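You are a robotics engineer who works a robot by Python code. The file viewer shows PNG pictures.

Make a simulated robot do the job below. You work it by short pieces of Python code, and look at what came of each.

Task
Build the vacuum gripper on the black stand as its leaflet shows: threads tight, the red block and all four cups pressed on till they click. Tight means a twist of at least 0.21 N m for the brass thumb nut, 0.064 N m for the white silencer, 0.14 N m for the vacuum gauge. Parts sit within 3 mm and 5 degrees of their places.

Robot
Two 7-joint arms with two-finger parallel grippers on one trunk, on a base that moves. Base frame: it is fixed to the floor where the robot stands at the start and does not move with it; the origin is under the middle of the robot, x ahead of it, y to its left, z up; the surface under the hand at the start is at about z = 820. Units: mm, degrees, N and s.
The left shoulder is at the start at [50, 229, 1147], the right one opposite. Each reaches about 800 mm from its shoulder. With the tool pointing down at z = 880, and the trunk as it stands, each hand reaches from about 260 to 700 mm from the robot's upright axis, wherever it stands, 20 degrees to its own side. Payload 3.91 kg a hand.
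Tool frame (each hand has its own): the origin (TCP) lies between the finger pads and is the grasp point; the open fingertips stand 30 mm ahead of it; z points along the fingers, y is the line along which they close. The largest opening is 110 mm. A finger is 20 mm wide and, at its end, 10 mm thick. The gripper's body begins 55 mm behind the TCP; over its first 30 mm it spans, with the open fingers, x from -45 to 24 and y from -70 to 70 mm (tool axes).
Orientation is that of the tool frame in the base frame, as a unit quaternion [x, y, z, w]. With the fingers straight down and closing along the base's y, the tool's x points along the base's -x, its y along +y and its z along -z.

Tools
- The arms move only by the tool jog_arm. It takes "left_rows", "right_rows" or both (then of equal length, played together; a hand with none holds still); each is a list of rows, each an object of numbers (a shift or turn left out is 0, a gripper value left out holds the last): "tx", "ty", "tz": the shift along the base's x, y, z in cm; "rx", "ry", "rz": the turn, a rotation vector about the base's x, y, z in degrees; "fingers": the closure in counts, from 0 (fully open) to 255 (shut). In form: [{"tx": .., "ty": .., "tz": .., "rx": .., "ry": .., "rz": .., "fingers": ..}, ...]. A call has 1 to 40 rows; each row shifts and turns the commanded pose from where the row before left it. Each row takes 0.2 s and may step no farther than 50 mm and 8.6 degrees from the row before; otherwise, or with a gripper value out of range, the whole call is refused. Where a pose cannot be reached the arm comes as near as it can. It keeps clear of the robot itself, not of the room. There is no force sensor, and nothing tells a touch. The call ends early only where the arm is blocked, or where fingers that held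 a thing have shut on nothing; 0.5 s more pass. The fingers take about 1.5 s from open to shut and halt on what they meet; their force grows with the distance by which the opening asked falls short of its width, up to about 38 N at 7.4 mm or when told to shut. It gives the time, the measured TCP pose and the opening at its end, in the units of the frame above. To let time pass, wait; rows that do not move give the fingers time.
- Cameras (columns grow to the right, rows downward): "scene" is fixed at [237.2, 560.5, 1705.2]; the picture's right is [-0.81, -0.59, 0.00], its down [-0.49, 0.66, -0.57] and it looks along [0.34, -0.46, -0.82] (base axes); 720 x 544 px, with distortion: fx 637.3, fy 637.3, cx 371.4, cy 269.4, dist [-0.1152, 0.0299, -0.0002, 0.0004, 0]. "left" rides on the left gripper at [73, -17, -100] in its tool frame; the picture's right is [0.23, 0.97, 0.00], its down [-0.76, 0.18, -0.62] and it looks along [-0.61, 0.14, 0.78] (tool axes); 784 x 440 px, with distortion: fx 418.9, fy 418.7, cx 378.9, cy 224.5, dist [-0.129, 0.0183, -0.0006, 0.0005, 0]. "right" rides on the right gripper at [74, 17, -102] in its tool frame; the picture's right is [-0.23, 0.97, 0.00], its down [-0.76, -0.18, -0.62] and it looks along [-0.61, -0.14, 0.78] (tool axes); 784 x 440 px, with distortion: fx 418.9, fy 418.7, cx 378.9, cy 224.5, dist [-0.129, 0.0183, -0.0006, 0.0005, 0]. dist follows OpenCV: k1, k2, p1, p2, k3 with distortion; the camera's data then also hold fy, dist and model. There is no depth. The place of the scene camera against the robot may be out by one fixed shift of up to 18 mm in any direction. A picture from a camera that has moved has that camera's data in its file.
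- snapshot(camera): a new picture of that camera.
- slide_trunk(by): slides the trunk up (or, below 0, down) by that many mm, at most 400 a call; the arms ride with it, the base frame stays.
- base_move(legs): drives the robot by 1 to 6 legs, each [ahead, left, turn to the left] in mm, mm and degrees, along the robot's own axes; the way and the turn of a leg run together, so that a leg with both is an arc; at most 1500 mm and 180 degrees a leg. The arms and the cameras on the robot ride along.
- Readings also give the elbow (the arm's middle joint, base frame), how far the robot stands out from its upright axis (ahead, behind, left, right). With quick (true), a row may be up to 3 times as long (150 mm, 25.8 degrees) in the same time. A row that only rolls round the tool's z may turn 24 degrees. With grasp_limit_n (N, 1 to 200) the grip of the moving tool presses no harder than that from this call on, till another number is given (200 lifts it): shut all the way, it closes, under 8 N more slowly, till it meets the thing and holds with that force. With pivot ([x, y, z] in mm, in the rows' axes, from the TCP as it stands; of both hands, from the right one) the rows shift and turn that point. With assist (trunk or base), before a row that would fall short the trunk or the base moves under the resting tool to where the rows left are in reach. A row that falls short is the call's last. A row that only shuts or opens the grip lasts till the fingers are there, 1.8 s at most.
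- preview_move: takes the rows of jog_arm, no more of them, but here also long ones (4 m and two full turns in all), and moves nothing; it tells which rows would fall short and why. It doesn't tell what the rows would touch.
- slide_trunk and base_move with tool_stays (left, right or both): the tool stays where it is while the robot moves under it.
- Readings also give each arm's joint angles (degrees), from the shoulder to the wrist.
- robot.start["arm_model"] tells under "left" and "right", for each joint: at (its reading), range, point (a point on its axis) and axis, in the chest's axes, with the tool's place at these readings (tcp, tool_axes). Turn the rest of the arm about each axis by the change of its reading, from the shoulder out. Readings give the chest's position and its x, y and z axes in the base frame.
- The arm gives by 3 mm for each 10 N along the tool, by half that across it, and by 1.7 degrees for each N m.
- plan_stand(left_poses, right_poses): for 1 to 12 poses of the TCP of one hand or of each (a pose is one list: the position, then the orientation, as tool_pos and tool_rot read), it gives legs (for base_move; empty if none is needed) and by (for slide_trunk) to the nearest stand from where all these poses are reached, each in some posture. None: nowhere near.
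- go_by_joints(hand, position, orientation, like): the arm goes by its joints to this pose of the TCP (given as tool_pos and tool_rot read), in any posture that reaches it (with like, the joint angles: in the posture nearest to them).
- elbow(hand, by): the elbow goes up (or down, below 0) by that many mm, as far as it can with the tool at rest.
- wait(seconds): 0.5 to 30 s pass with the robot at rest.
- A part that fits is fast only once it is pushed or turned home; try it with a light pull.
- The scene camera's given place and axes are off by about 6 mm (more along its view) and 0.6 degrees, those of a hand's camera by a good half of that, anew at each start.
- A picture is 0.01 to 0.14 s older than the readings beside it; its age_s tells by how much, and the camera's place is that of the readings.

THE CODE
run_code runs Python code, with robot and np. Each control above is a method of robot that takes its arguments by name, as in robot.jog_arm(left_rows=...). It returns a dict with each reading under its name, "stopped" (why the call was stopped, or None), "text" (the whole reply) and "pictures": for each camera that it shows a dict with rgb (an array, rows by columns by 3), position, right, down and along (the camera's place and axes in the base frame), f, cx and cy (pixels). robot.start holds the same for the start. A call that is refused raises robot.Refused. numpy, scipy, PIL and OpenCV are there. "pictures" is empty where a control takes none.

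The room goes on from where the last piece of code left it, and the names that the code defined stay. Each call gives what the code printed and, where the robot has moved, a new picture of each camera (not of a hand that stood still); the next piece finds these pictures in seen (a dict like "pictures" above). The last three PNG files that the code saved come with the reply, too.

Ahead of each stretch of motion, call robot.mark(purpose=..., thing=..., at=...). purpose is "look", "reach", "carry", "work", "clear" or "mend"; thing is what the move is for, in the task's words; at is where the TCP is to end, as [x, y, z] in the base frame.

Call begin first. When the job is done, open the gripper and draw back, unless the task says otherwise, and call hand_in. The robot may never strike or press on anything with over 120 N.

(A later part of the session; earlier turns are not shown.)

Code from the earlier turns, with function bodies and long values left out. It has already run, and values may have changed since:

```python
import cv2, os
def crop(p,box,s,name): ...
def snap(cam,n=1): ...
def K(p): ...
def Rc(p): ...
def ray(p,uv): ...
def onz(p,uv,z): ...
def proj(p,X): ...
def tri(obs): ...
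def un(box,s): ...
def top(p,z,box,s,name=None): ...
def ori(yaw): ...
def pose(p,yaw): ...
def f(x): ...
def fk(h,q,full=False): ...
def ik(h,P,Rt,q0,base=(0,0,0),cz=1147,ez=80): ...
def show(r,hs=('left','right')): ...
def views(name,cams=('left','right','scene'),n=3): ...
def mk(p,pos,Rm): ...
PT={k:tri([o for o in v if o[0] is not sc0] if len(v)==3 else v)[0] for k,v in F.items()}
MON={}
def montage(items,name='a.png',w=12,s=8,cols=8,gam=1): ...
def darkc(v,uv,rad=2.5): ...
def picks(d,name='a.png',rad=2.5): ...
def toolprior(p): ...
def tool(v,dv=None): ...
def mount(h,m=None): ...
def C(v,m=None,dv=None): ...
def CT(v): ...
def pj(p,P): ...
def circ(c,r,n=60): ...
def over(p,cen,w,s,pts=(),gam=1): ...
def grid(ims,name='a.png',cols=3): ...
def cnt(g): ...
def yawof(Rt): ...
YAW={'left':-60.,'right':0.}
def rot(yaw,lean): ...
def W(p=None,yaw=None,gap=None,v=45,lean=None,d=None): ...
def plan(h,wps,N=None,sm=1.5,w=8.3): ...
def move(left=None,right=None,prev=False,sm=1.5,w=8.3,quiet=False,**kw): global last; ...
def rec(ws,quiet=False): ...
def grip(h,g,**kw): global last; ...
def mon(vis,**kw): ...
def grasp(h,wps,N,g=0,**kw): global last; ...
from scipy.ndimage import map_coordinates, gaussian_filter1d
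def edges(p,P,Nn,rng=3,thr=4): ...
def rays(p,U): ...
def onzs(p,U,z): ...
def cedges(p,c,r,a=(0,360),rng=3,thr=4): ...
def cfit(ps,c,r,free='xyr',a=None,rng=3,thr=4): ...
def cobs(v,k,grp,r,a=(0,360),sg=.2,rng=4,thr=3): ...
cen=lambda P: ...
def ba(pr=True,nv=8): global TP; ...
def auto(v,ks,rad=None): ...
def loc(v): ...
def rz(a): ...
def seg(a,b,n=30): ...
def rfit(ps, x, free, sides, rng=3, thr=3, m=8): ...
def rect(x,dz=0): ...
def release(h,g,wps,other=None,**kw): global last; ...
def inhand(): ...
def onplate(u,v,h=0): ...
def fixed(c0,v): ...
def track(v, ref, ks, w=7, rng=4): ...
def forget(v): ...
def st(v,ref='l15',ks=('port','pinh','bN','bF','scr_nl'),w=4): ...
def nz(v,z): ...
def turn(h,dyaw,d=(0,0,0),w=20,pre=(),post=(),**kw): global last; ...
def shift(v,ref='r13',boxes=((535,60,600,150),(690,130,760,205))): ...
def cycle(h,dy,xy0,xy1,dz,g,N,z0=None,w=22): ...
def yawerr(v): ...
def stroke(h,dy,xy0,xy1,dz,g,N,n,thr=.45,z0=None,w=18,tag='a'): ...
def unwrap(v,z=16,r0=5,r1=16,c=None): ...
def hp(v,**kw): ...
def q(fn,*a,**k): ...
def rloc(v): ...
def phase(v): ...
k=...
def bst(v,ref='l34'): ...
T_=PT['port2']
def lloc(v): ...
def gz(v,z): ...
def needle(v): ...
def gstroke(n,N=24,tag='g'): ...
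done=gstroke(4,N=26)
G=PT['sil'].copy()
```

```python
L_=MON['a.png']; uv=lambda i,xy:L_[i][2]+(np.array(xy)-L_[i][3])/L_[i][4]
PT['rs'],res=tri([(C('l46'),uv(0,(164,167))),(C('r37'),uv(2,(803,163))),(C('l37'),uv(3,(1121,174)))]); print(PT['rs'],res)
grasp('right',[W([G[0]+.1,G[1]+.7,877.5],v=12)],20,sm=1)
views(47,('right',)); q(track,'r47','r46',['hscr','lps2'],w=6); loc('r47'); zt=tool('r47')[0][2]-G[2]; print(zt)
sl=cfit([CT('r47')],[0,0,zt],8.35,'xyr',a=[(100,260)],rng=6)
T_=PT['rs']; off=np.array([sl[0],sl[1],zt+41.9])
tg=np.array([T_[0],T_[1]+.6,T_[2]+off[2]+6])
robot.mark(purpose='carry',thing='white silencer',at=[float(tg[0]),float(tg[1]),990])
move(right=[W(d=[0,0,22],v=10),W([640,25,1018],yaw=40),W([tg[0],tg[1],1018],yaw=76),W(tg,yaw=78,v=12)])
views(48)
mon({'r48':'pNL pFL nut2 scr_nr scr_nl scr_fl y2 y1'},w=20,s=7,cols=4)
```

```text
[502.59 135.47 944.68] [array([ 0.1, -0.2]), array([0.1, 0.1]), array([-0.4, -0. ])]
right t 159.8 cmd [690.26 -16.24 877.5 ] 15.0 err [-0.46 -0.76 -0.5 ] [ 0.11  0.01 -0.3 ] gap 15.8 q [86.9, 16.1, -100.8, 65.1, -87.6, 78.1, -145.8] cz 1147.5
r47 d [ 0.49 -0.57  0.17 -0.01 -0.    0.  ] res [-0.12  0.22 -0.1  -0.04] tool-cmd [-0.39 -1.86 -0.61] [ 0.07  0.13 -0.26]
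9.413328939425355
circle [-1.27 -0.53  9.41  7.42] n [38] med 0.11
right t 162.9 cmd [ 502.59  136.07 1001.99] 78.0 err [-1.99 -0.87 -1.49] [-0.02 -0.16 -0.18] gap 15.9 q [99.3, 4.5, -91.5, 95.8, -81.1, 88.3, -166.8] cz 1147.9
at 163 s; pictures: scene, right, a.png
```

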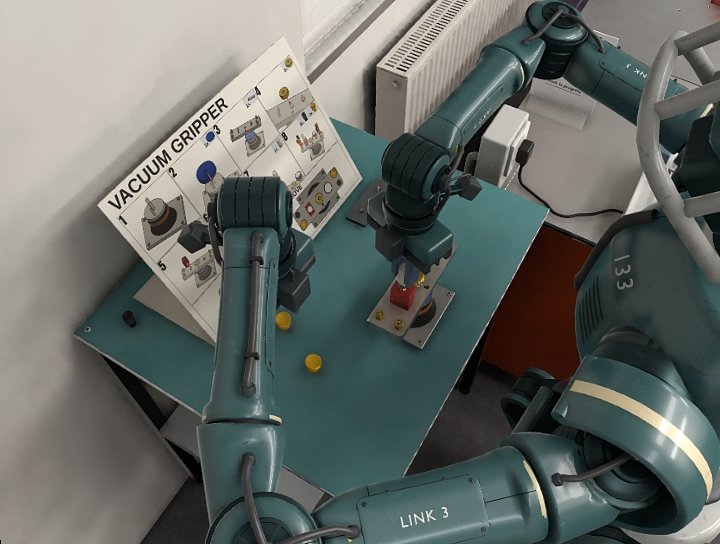

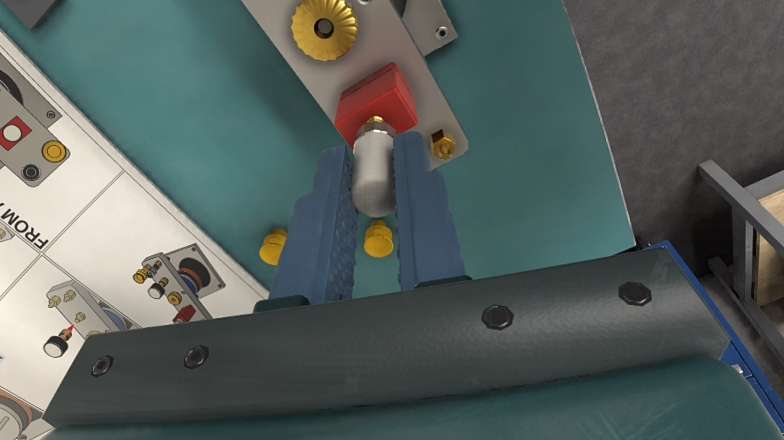

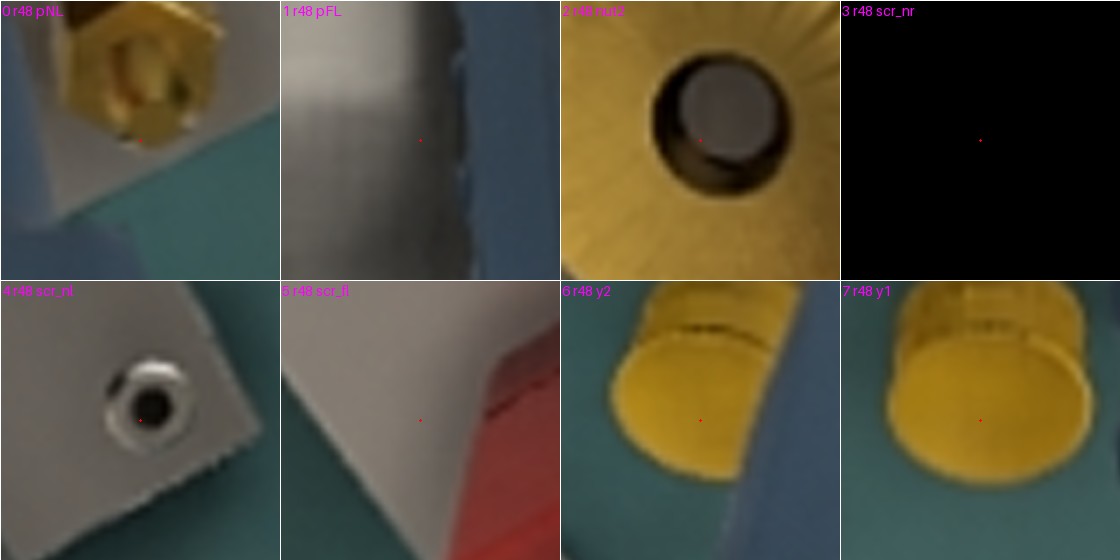

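```python
picks({0:(157,124),4:(153,408)},rad=4); loc('r48'); q(cobs,'r48','nut2','nuth',4.3,rng=2,sg=.2); q(cobs,'r48','y1','y',12.06,rng=2,sg=.3); loc('r48')
p=CT('r48'); sl=cfit([p],[-.3,-.2,zt],8.35,'xy',a=[(125,235)],rng=3)
off=np.array([sl[0],-.18,zt+41.9]); P,Rt=tool('r48'); dc=P+Rt.apply(off); tp_=P+Rt.apply([sl[0],-.18,zt]); print(dc,dc-T_)
lloc('l48')
grid([over(C(v),dc+[0,0,15],60,6,[circ(dc,8.35,30),circ(tp_,8.35,30),circ(T_,3.1,12)],gam=.7) for v in('r48','l48')],cols=2)
```

```text
r48 d [ 1.33  0.45  0.3   0.01 -0.01 -0.01] res [-0.57  0.51  0.07  0.03] tool-cmd [-0.49 -0.09 -1.71] [-0.1  -0.18 -0.18]
r48 d [ 1.37  0.02  1.07  0.05 -0.01 -0.01] res [-0.29  0.1   0.46  0.6  -0.37 -0.35  0.06  0.53] tool-cmd [-0.45 -0.53 -0.93] [-0.06 -0.19 -0.18]
circle [-0.69  0.14  9.41  8.35] n [26] med 0.15
[502.62 136.13 949.74] [0.03 0.66 5.07]
at 163 s; pictures: a.png
```

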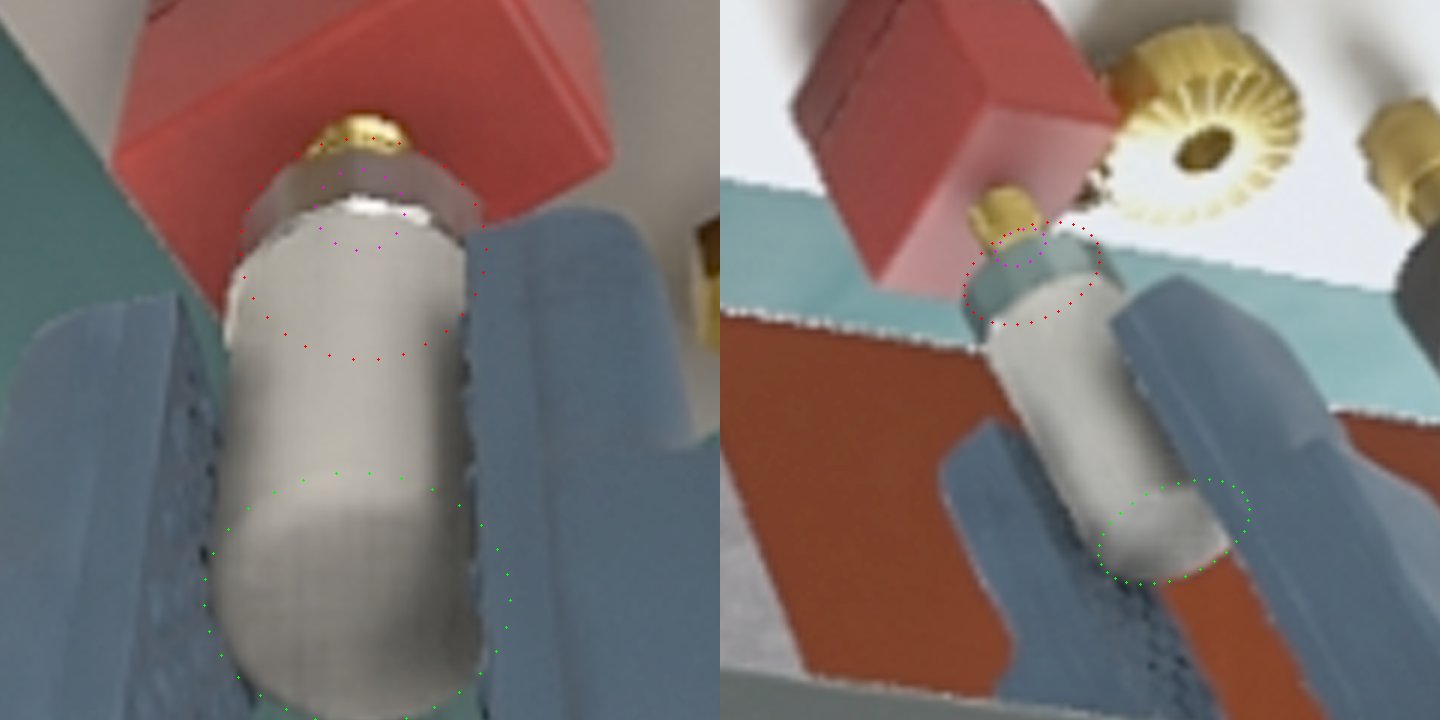

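```python
def rst(v,ref='r48'):
    q(auto,v,['scr_nl']); q(loc,v); q(cobs,v,'nut2',None,4.3,rng=2.5,sg=.2); q(track,v,ref,['pNL'],w=6); loc(v); forget(v); print(tool(v)[0])
move(right=[W(d=[0,-.5,-4],v=4),W(d=[0,0,-8],v=3)],sm=.7)
views(49); rst('r49'); lloc('l49')
grid([over(C(v),T_+[0,0,15],45,6,[circ(T_,3.1,12)],gam=.7) for v in('l48','l49')]+[over(CT(v),[0,0,28],60,4.5,gam=.7) for v in('r48','r49')],cols=2)
```

```text
right t 164.1 cmd [502.59 135.57 989.99] 78.0 err [-1.49 -0.17  1.01] [-0.09 -0.07 -0.18] gap 15.9 q [98.3, 4.7, -92.4, 96.0, -82.1, 87.5, -166.9] cz 1148.0
r49 d [ 1.19 -0.52  0.6   0.02 -0.01 -0.04] res [-0.01  0.6  -0.08 -0.78 -0.32  1.07] tool-cmd [-0.09 -0.84  1.26] [-0.11 -0.12 -0.22]
[502.5  134.73 991.25]
at 164 s; pictures: scene, right, a.png
```

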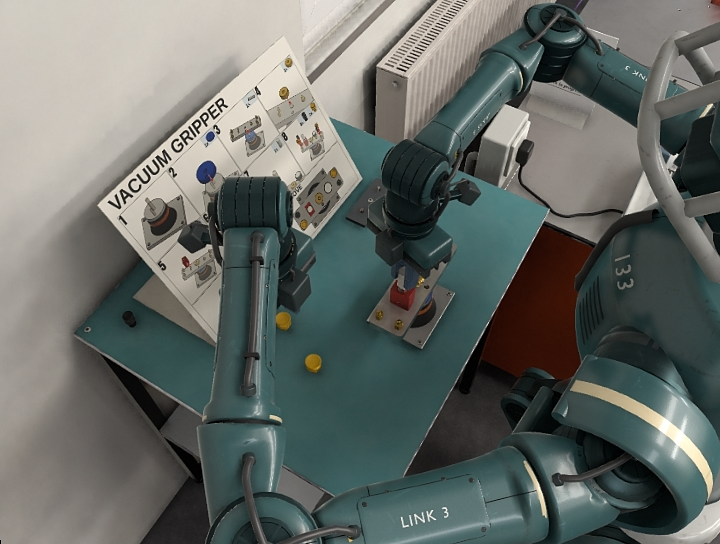

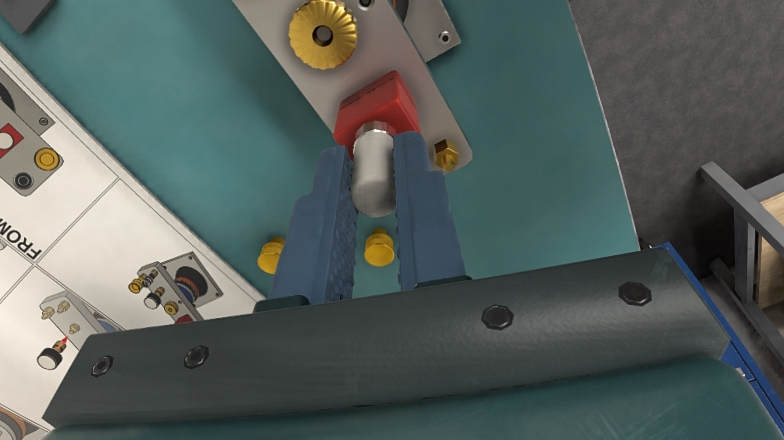

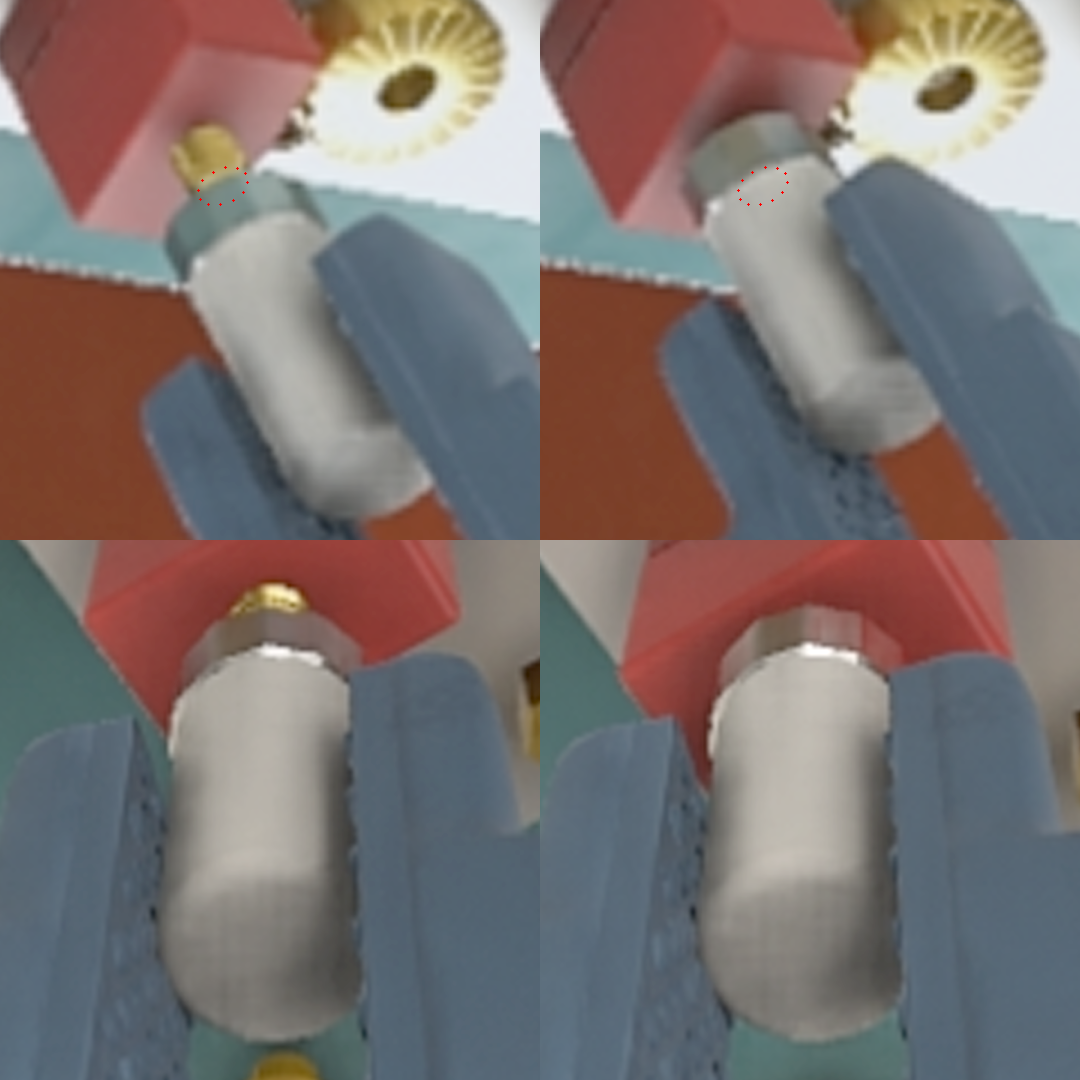

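```python
robot.mark(purpose='work',thing='white silencer',at=[503,136,987])
move(right=[W(d=[0,.3,-1.1],yaw=78-332)],left=[W(d=[0,28,0])],w=20,sm=1)
views(50); rst('r50'); lloc('l50')
def collar(vs,name='a.png'): grid([over(CT(v),[0,0,42],32,5.5,gam=.7) for v in vs],name,cols=min(4,len(vs)))
collar(['r49','r50'])
```

```text
left t 168.1 cmd [ 565.  348. 1060.] -175.0 err [ 0.6 -0.1 -0.2] [-0.12  0.01  0.16] gap 43.9 q [101.9, 58.6, -86.2, 105.5, 99.9, -101.7, -126.7] cz 1148.7
right t 168.1 cmd [502.59 135.87 988.89] -254.0 err [-0.39 -0.37  0.81] [ 0.16  0.02 -0.15] gap 15.9 q [121.9, -1.5, -116.7, 96.0, -57.2, 63.2, 155.9] cz 1148.7
r50 d [1.   0.1  0.37 0.02 0.01 0.01] res [ 0.54  0.45 -0.45 -0.17] tool-cmd [ 0.53 -1.31  0.65] [ 0.13 -0.07 -0.17]
[503.12 134.56 989.54]
at 168 s; pictures: scene, right, left, a.png
```

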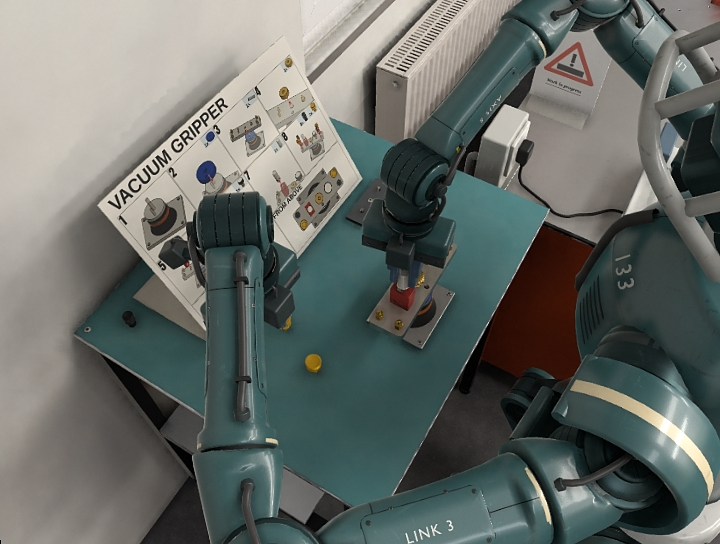

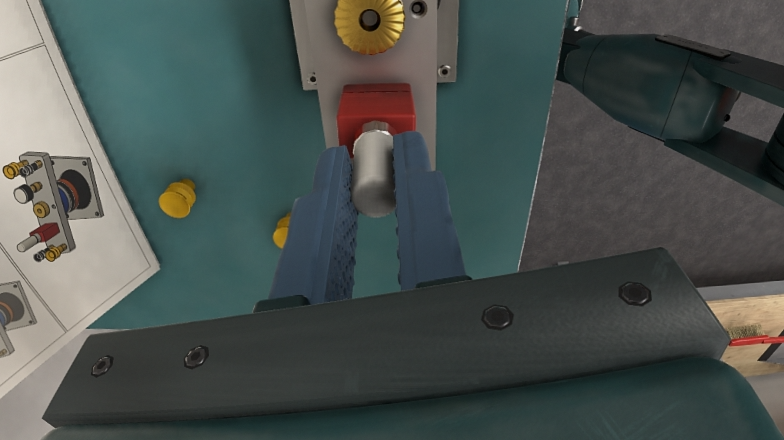

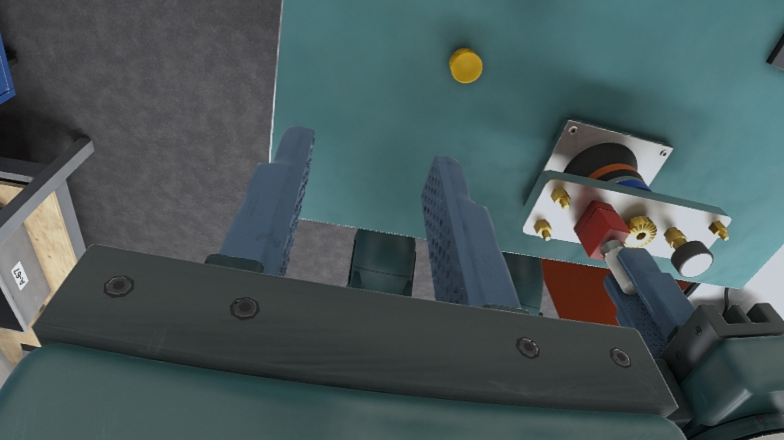

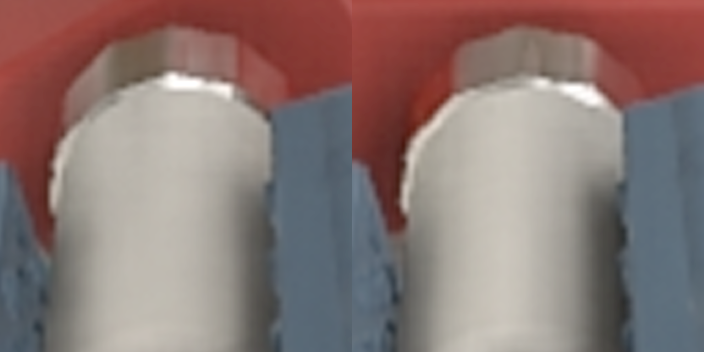

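```python
def sback(dy=335,N=20,d=(0,0,0)):
    turn('right',dy,list(d),w=22,pre=[dict(fingers=cnt(28))],post=[dict(fingers=255)],grasp_limit_n=N)
sback(332,d=(-.1,.3,0)); views(51,('right',)); rst('r51')
turn('right',-335,[0,0,-1.1],w=20); views(52); rst('r52')
collar(['r50','r51','r52'])
for v in('l50','l52'): lloc(v)
grid([over(C(v),T_+[0,0,0],25,10,[circ([T_[0],T_[1],937.2],8.8,24)],gam=.7) for v in('l49','l50','l52')],'b.png')
```

```text
right t 173.4 cmd [502.49 136.17 988.89] 78.0 err [ 0.01 -0.07 -0.29] [ 0.18  0.14 -0.18] gap 15.9 q [97.1, 4.8, -91.7, 95.9, -83.0, 88.0, -166.8] cz 1148.7
r51 d [ 0.67 -0.15  1.15  0.02 -0.01 -0.03] res [-0.19  0.37 -0.04 -0.76 -0.04  1.73] tool-cmd [ 0.16 -1.24  0.43] [ 0.15  0.16 -0.24]
[502.65 134.93 989.32]
right t 177.4 cmd [502.49 136.17 987.79] -257.0 err [ 0.41 -0.97  0.61] [ 0.25 -0.05 -0.5 ] gap 15.9 q [121.6, -1.5, -116.6, 96.2, -57.7, 63.1, 159.6] cz 1147.3
r52 d [ 0.16  0.25  0.35 -0.    0.02  0.02] res [ 0.73 -0.07 -0.38  0.12] tool-cmd [-0.24 -1.54  0.24] [ 0.19 -0.13 -0.43]
[502.25 134.63 988.03]
at 177 s; pictures: scene, right, a.png, b.png
```

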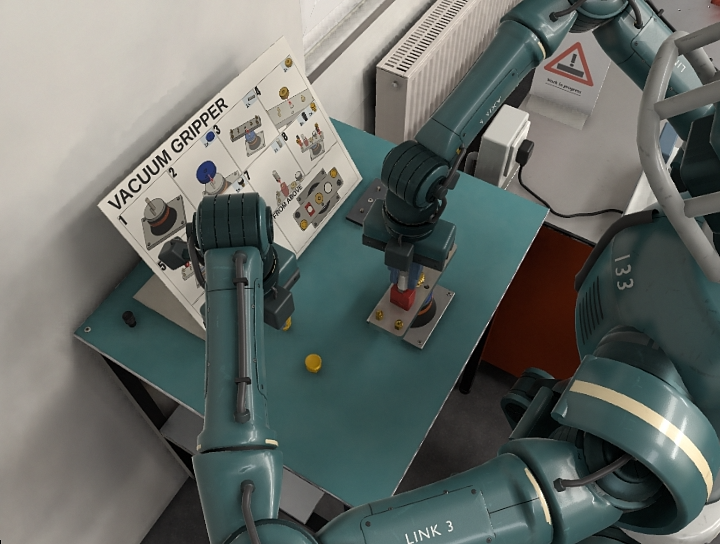

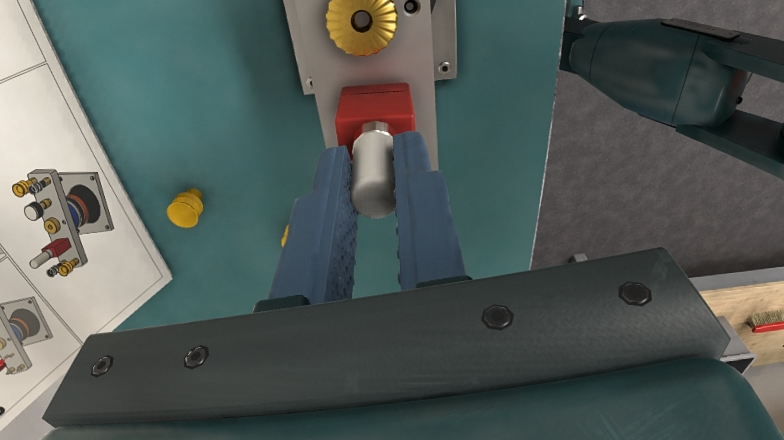

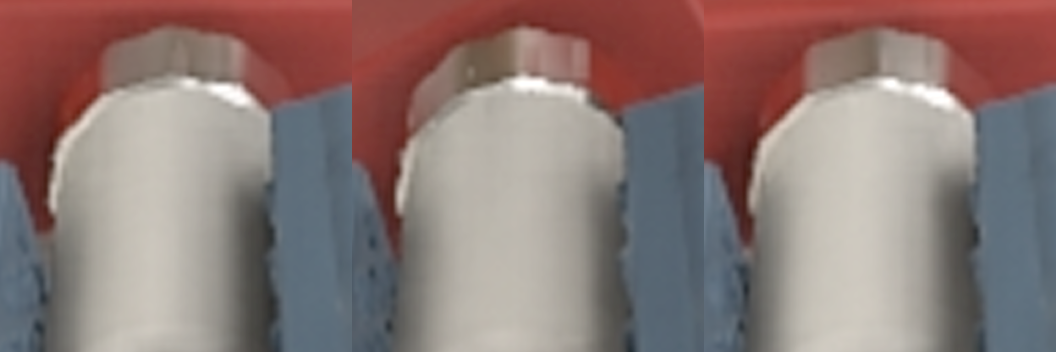

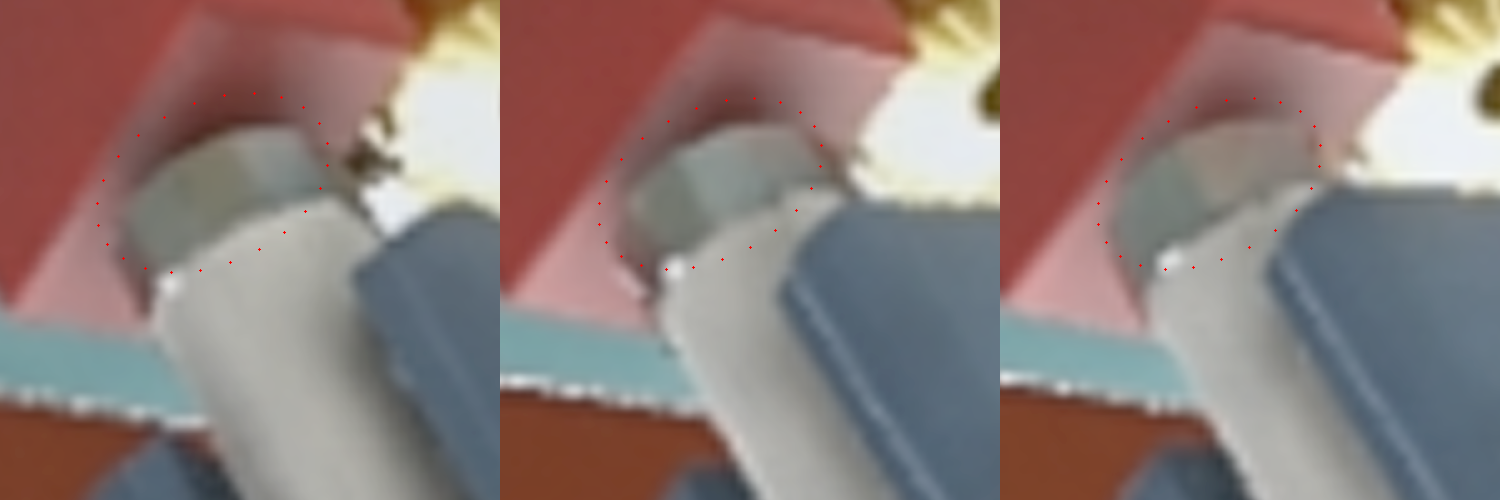

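```python
def cph(v,x0=-.7):
    p=CT(v); a=np.radians(np.arange(-45,70,.5)); zz=np.arange(45,49,.2)
    P=np.stack([x0+8.7*np.cos(a)+0*zz[:,None],-.18+8.7*np.sin(a)+0*zz[:,None],zz[:,None]+0*a],-1); u=pj(p,P).astype('f4')
    im=cv2.remap(p['rgb'],u[...,0],u[...,1],cv2.INTER_CUBIC).astype('f4').mean(0); e=(gaussian_filter1d(im,3,axis=0,order=1)**2).sum(1)
    return round(float(np.degrees(np.angle((e*np.exp(12j*a)).sum()))/12),1)
print([cph(v) for v in('r49','r50','r51','r52')])
def sstroke(segs,tag,N=20):
    sback(78-YAW['right'],N=N,d=(0,.2,0)); views(tag+'0',('right',),2); vs=['r'+tag+'0']; p0=cph(vs[0]); print(p0,yawerr(vs[0]))
    for i,s in enumerate(segs):
        turn('right',-s,[0,0,-s/330],w=20); views(tag+str(i+1),('right',),2); vs.append('r'+tag+str(i+1)); p1=cph(vs[-1]); print(p1,yawerr(vs[-1]))
        if abs((p1-p0+15)%30-15)>4: break
    collar(vs)
sstroke([225,110],'h')
views(53); lloc('l53')
grid([over(C(v),T_+[0,0,0],25,10,[circ([T_[0],T_[1],937.2],8.8,24)],gam=.7) for v in('l52','l53')],'b.png',2)
```

```text
[10.4, 12.2, 9.4, 12.1]
right t 182.7 cmd [502.49 136.37 987.79] 78.0 err [-0.19 -0.27 -2.09] [ 0.27  0.22 -0.18] gap 15.9 q [97.6, 4.6, -92.4, 95.8, -82.4, 87.3, -166.9] cz 1147.2
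-10.7 -0.23855200395000092
right t 185.7 cmd [502.49 136.37 987.11] -147.0 err [-0.89  0.13 -2.01] [-0.17  0.19 -0.26] gap 15.8 q [109.7, 2.5, -104.8, 95.7, -71.0, 75.2, 55.4] cz 1147.2
-14.7 -0.3704015209113909
right t 187.4 cmd [502.49 136.37 986.78] -257.0 err [-0.79  0.13 -1.98] [ 0.07  0.09 -0.34] gap 15.8 q [121.0, -1.5, -116.4, 96.0, -58.1, 63.4, 159.6] cz 1147.6
-13.0 -0.3491501522428826
at 187 s; pictures: scene, a.png, b.png
```

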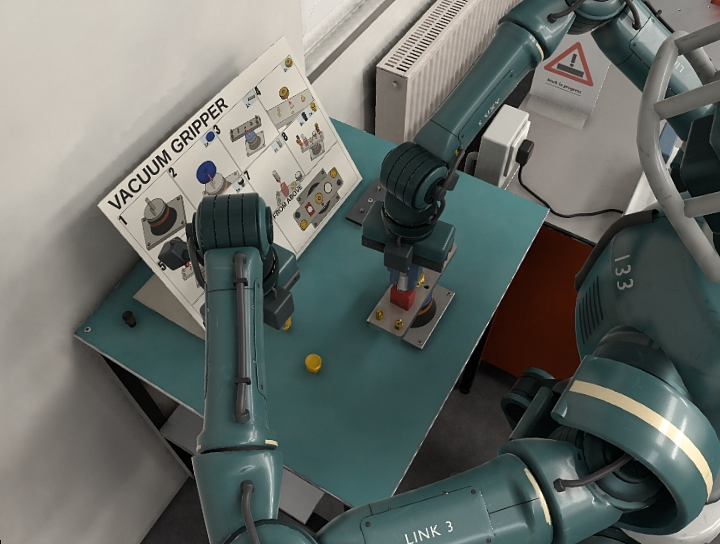

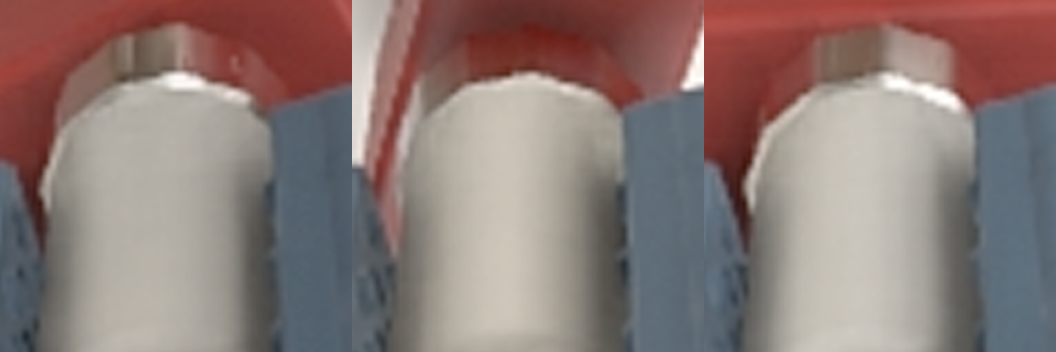

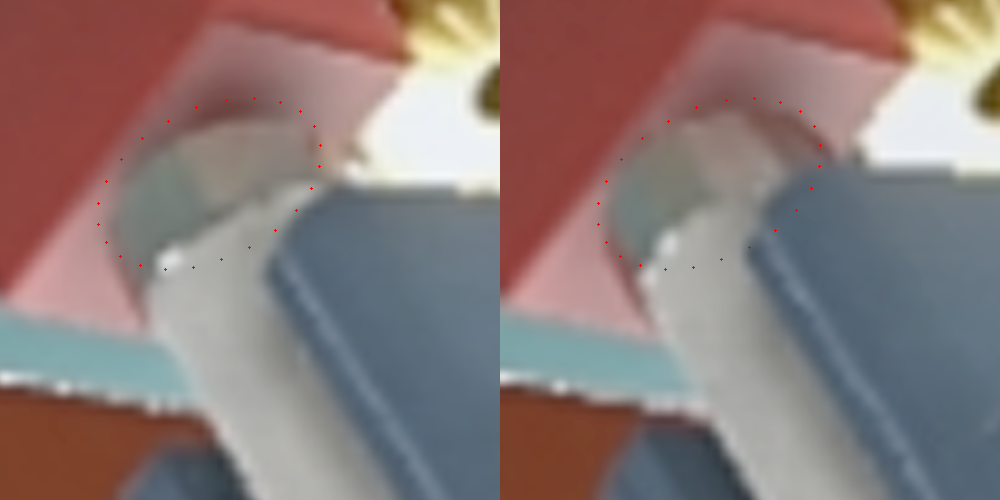

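```python
def sstroke(segs,tag,N=20):
    sback(78-YAW['right'],N=N,d=(0,0,0)); views(tag+'0',('right',),2); vs=['r'+tag+'0']; p0=cph(vs[0]); print(p0,yawerr(vs[0]))
    for i,s in enumerate(segs):
        turn('right',-s,[0,0,-s/360],w=20); views(tag+str(i+1),('right',),2); vs.append('r'+tag+str(i+1)); p1=cph(vs[-1]); print(p1,yawerr(vs[-1]))
        if abs((p1-p0+15)%30-15)>6 or yawerr(vs[-1])>.08: break
    collar(vs)
sstroke([105,105,105],'i',N=22)
views(54); lloc('l54')
grid([over(C(v),T_+[0,0,0],25,10,[circ([T_[0],T_[1],937.2],8.8,24)],gam=.7) for v in('l53','l54')],'b.png',2)
```

```text
right t 192.9 cmd [502.49 136.37 986.78] 78.0 err [-1.49 -0.07 -1.98] [ 0.09  0.07 -0.34] gap 15.8 q [97.2, 4.6, -92.4, 95.9, -82.8, 87.4, -166.7] cz 1147.5
-10.1 -0.3966657765608904
right t 194.7 cmd [502.49 136.37 986.48] -27.0 err [ 0.01  0.23 -1.98] [-0.03 -0.11 -0.07] gap 16.0 q [101.2, 4.3, -96.4, 96.0, -79.6, 83.4, -62.4] cz 1147.0
-2.8 -0.08476716141126535
at 195 s; pictures: scene, right, a.png, b.png
```

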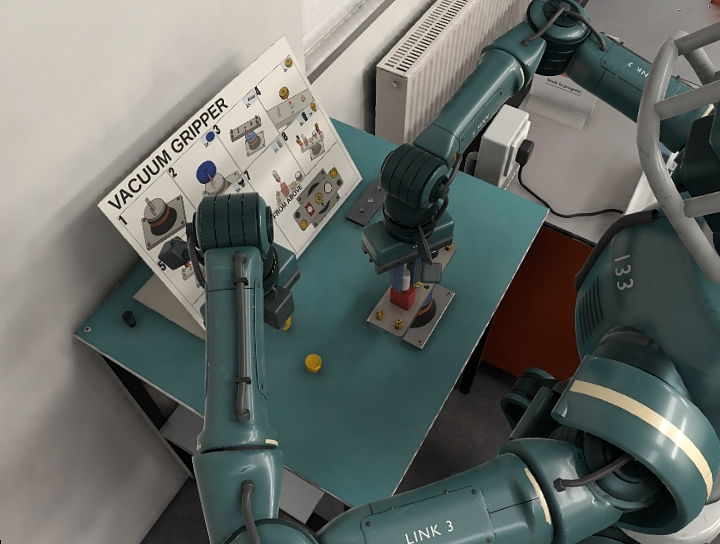

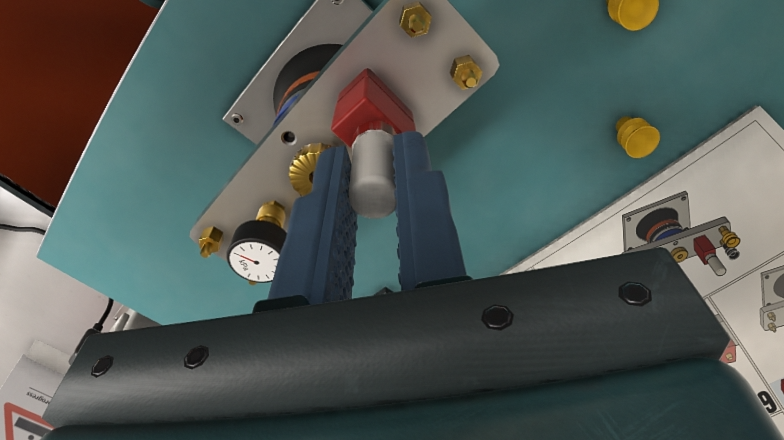

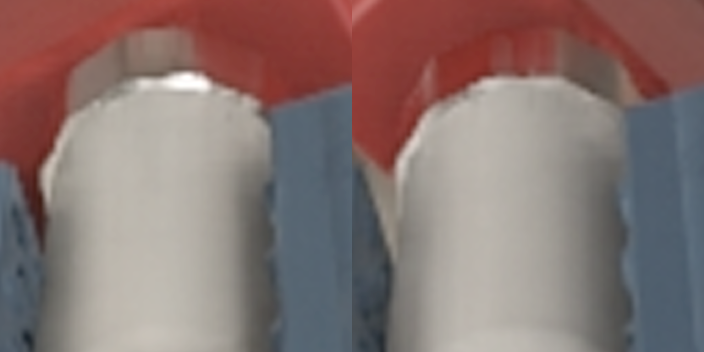

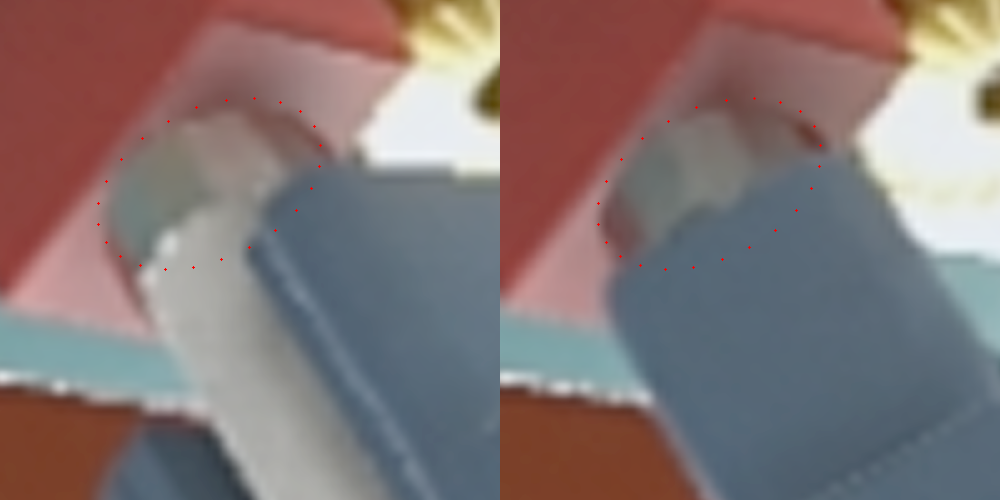

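```python
turn('right',-15,w=8); views(55); lloc('l55'); print(cph('r54'),cph('r55'),yawerr('r55'))
collar(['r54','r55'])
grid([over(C(v),T_+[0,0,0],25,10,gam=.7) for v in('l54','l55')],'b.png',2)
# cup geometry from pictures at hand
PT['k1']=np.array([696.5,-136.5,846.8])
for v in('r39','r40','r45'):
    q(track,v,'r38',['hscr','lps2'] if v!='r45' else ['hscr'],w=6); q(loc,v)
k=cfit([C('r38'),C('r46'),C('r47'),C('r39')],tri([(C('r38'),(238,128)),(C('r46'),(116,142)),(C('r40'),(221,153)),(C('r45'),(693,260))])[0],8.5,'xyzr',a=[(-130,40)]*4,rng=2)
def prof(c,rs): return [circ([c[0],c[1],z],r,24) for r,z in rs]
Y2=PT['y2']; Y1=PT['y1']
grid([over(C(v),k[:3]-[0,0,13],w,250/w,prof(k,[(k[3],k[2]),(6,819.6)]),gam=.45) for v,w in(('r47',45),('r45',30),('r39',45))]+[over(C(v),c-[0,0,13],w,250/w,prof(c,[(12,c[2]),(6,819.6)]),gam=.9) for v,w,c in(('l6',40,Y1),('l9',35,Y2),('l8',40,Y1))],'c.png')
```

```text
right t 195.5 cmd [502.49 136.37 986.48] -42.0 err [-0.19  0.33 -1.98] [-0.04 -0.11  0.42] gap 15.8 q [101.8, 4.1, -97.0, 96.0, -79.0, 82.9, -47.8] cz 1147.0
-2.8 14.0 0.2952533355806083
Traceback (most recent call last):
  File "code85", line 8, in <module>
    q(track,v,'r38',['hscr','lps2'] if v!='r45' else ['hscr'],w=6); q(loc,v)
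                                                                    ~^^^^^^^
  File "code52", line 4, in q
    with contextlib.redirect_stdout(io.StringIO()): return fn(*a,**k)
                                                           ~~^^^^^^^^
  File "code22", line 11, in loc
    r=least_squares(f,np.zeros(6),loss='soft_l1',f_scale=2); DV[v]=r.x; print(v,'d',r.x,'res',r.fun[:-6],'tool-cmd',tool(v)[0]-V[v]['cmd'][0],np.degrees((tool(v)[1]*V[v]['cmd'][1].inv()).as_rotvec()))
  File "code22", line 10, in <lambda>
    f=lambda d:np.r_[np.concatenate([(pj(C(v,None,d),PT[k])-OBS[v,k][0])/OBS[v,k][1] for k in ks]),d/([.6]*3+[.06]*3)]
                     ~~~~~~~~~~~~~~^^^^^^^^^^^^^^^^^^^^^^^^^^^^^^^^^^^^^^^^^^^^^^^^^^^^^^^^^^^^^^^
ValueError: need at least one array to concatenate
at 196 s; pictures: scene, right, a.png, b.png
```

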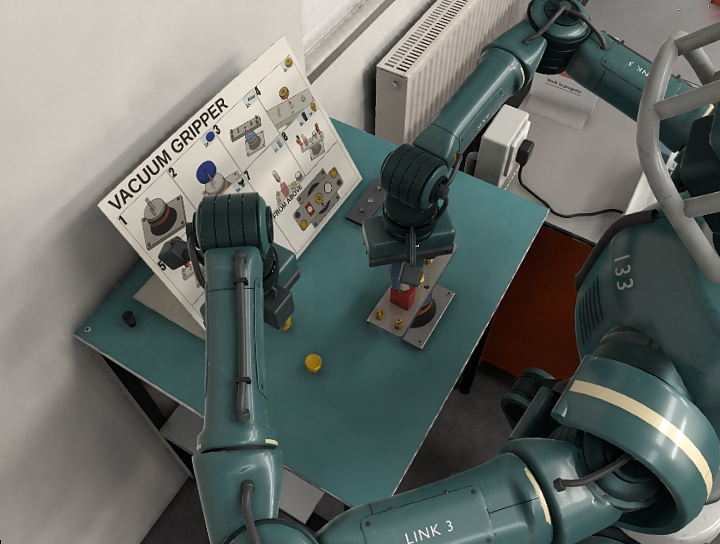

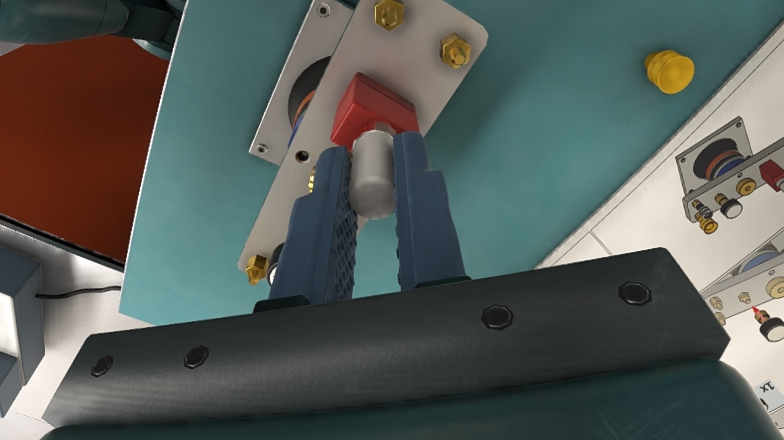

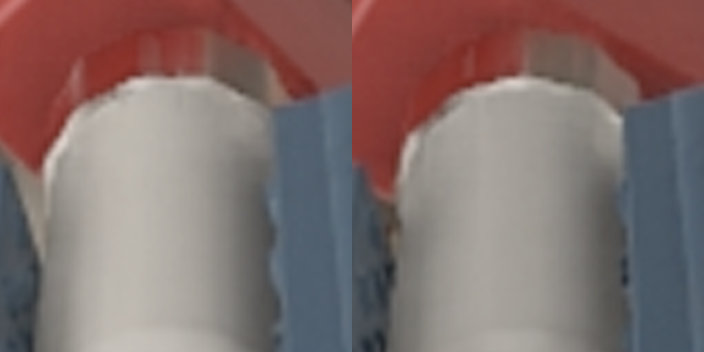

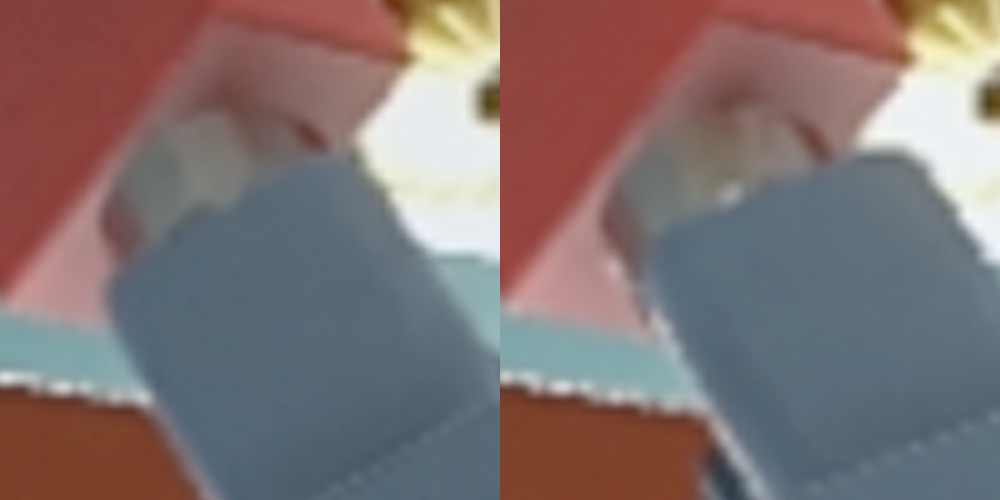

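```python
k=cfit([C('r38'),C('r46'),C('r47'),C('r39')],tri([(C('r38'),(238,128)),(C('r46'),(116,142)),(C('r40'),(221,153)),(C('r45'),(693,260))])[0],8.5,'xyzr',a=[(-130,40)]*4,rng=2)
def prof(c,rs): return [circ([c[0],c[1],z],r,24) for r,z in rs]
Y2=PT['y2']; Y1=PT['y1']; print(Y1,Y2)
grid([over(C(v),k[:3]-[0,0,13],w,250/w,prof(k,[(k[3],k[2]),(6,819.6)]),gam=.45) for v,w in(('r47',45),('r45',30),('r39',45))]+[over(C(v),c-[0,0,13],w,250/w,prof(c,[(12,c[2]),(6,819.6)]),gam=.9) for v,w,c in(('l6',40,Y1),('l9',35,Y2),('l8',40,Y1))],'c.png')
```

```text
circle [ 698.37 -135.33  846.31    8.96] n [43, 43, 43, 43] med 0.05
[566.33 272.01 846.69] [650.99 243.08 846.69]
at 196 s; pictures: c.png
```

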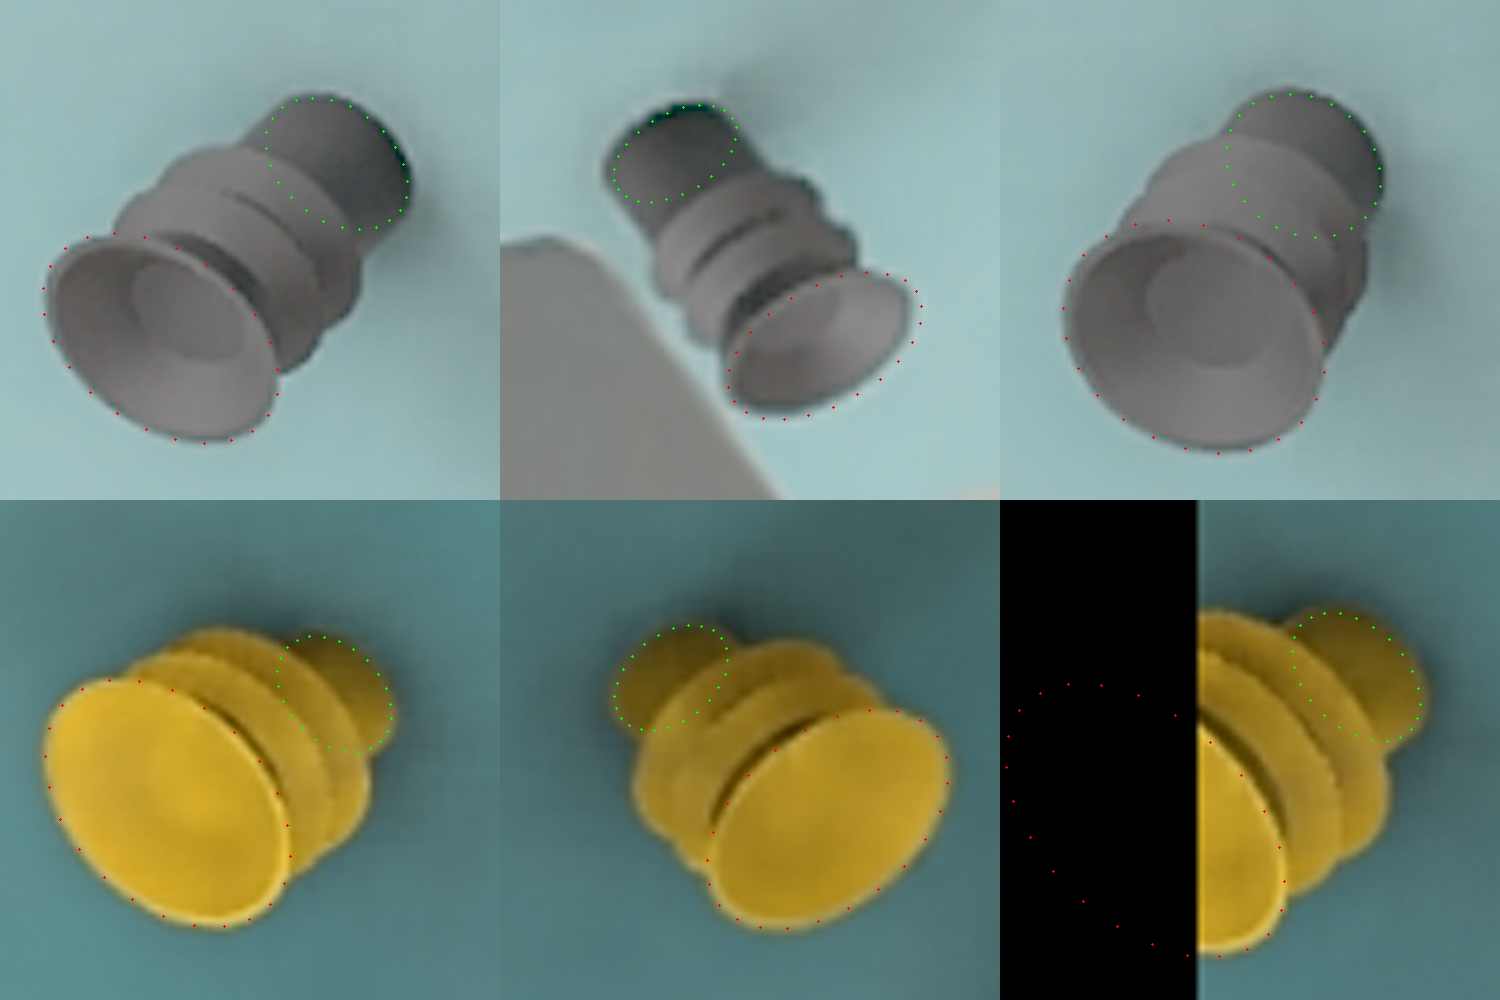

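```python
K1=k[:3].copy(); PT['k1']=K1.copy()
robot.mark(purpose='clear',thing='white silencer',at=[560,50,1020])
release('right',30,[W(d=[0,0,36],v=25,yaw=-38),W([560,50,1020],yaw=-18)])
robot.mark(purpose='reach',thing='yellow cup',at=[float(Y1[0]),float(Y1[1]),862])
move(right=[W([K1[0],K1[1]+.5,930],yaw=10,gap=34),W([K1[0],K1[1]+.5,889],v=18)],left=[W([Y1[0],Y1[1],930],yaw=-195),W([Y1[0],Y1[1],887],v=18)])
views(56)
def cupw(v,c,r):
    x=cfit([C(v)],c,r,'xyr',rng=6); P,Rt=tool(v); print(v,'cup-tool',x[:3]-P,'tilt',np.degrees((Rt*ori(yawof(Rt)).inv()).as_rotvec())[:2]); return x
xl=cupw('l56',Y1,12.06); xr=cupw('r56',K1,9)
grid([over(C('l56'),Y1-[0,0,10],50,5,prof(xl,[(xl[3],xl[2]),(6,819.2)])),over(C('r56'),K1-[0,0,10],50,5,prof(xr,[(xr[3],xr[2]),(6,819.2)]),gam=.5)],cols=2)
```

```text
right t 197.6 cmd [ 560.   50. 1020.] -18.0 err [-1.5 -1.  -3. ] [0.24 0.08 0.05] gap 30.5 q [102.5, 18.6, -94.3, 96.3, -78.2, 88.2, -84.9] cz 1147.7
left t 200.0 cmd [566.33 272.01 887.  ] -195.0 err [-3.33  2.19  0.2 ] [-0.11 -0.09  0.18] gap 43.9 q [84.5, 49.0, -96.1, 108.0, 83.4, -81.1, -135.2] cz 1147.0
right t 200.0 cmd [ 698.37 -134.83  889.  ] 10.0 err [ 0.03 -0.77 -1.8 ] [-0.01  0.11 -0.24] gap 34.2 q [87.8, 31.1, -99.9, 69.5, -87.8, 79.1, -151.4] cz 1147.0
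circle [565.69 272.59 846.69  12.05] n [90] med 0.04
l56 cup-tool [  2.    -0.78 -40.69] tilt [-0.2   0.05]
circle [ 698.5  -135.31  846.31    8.99] n [75] med 0.04
r56 cup-tool [  0.21   0.47 -40.65] tilt [-0.07  0.13]
at 200 s; pictures: scene, right, left, a.png
```

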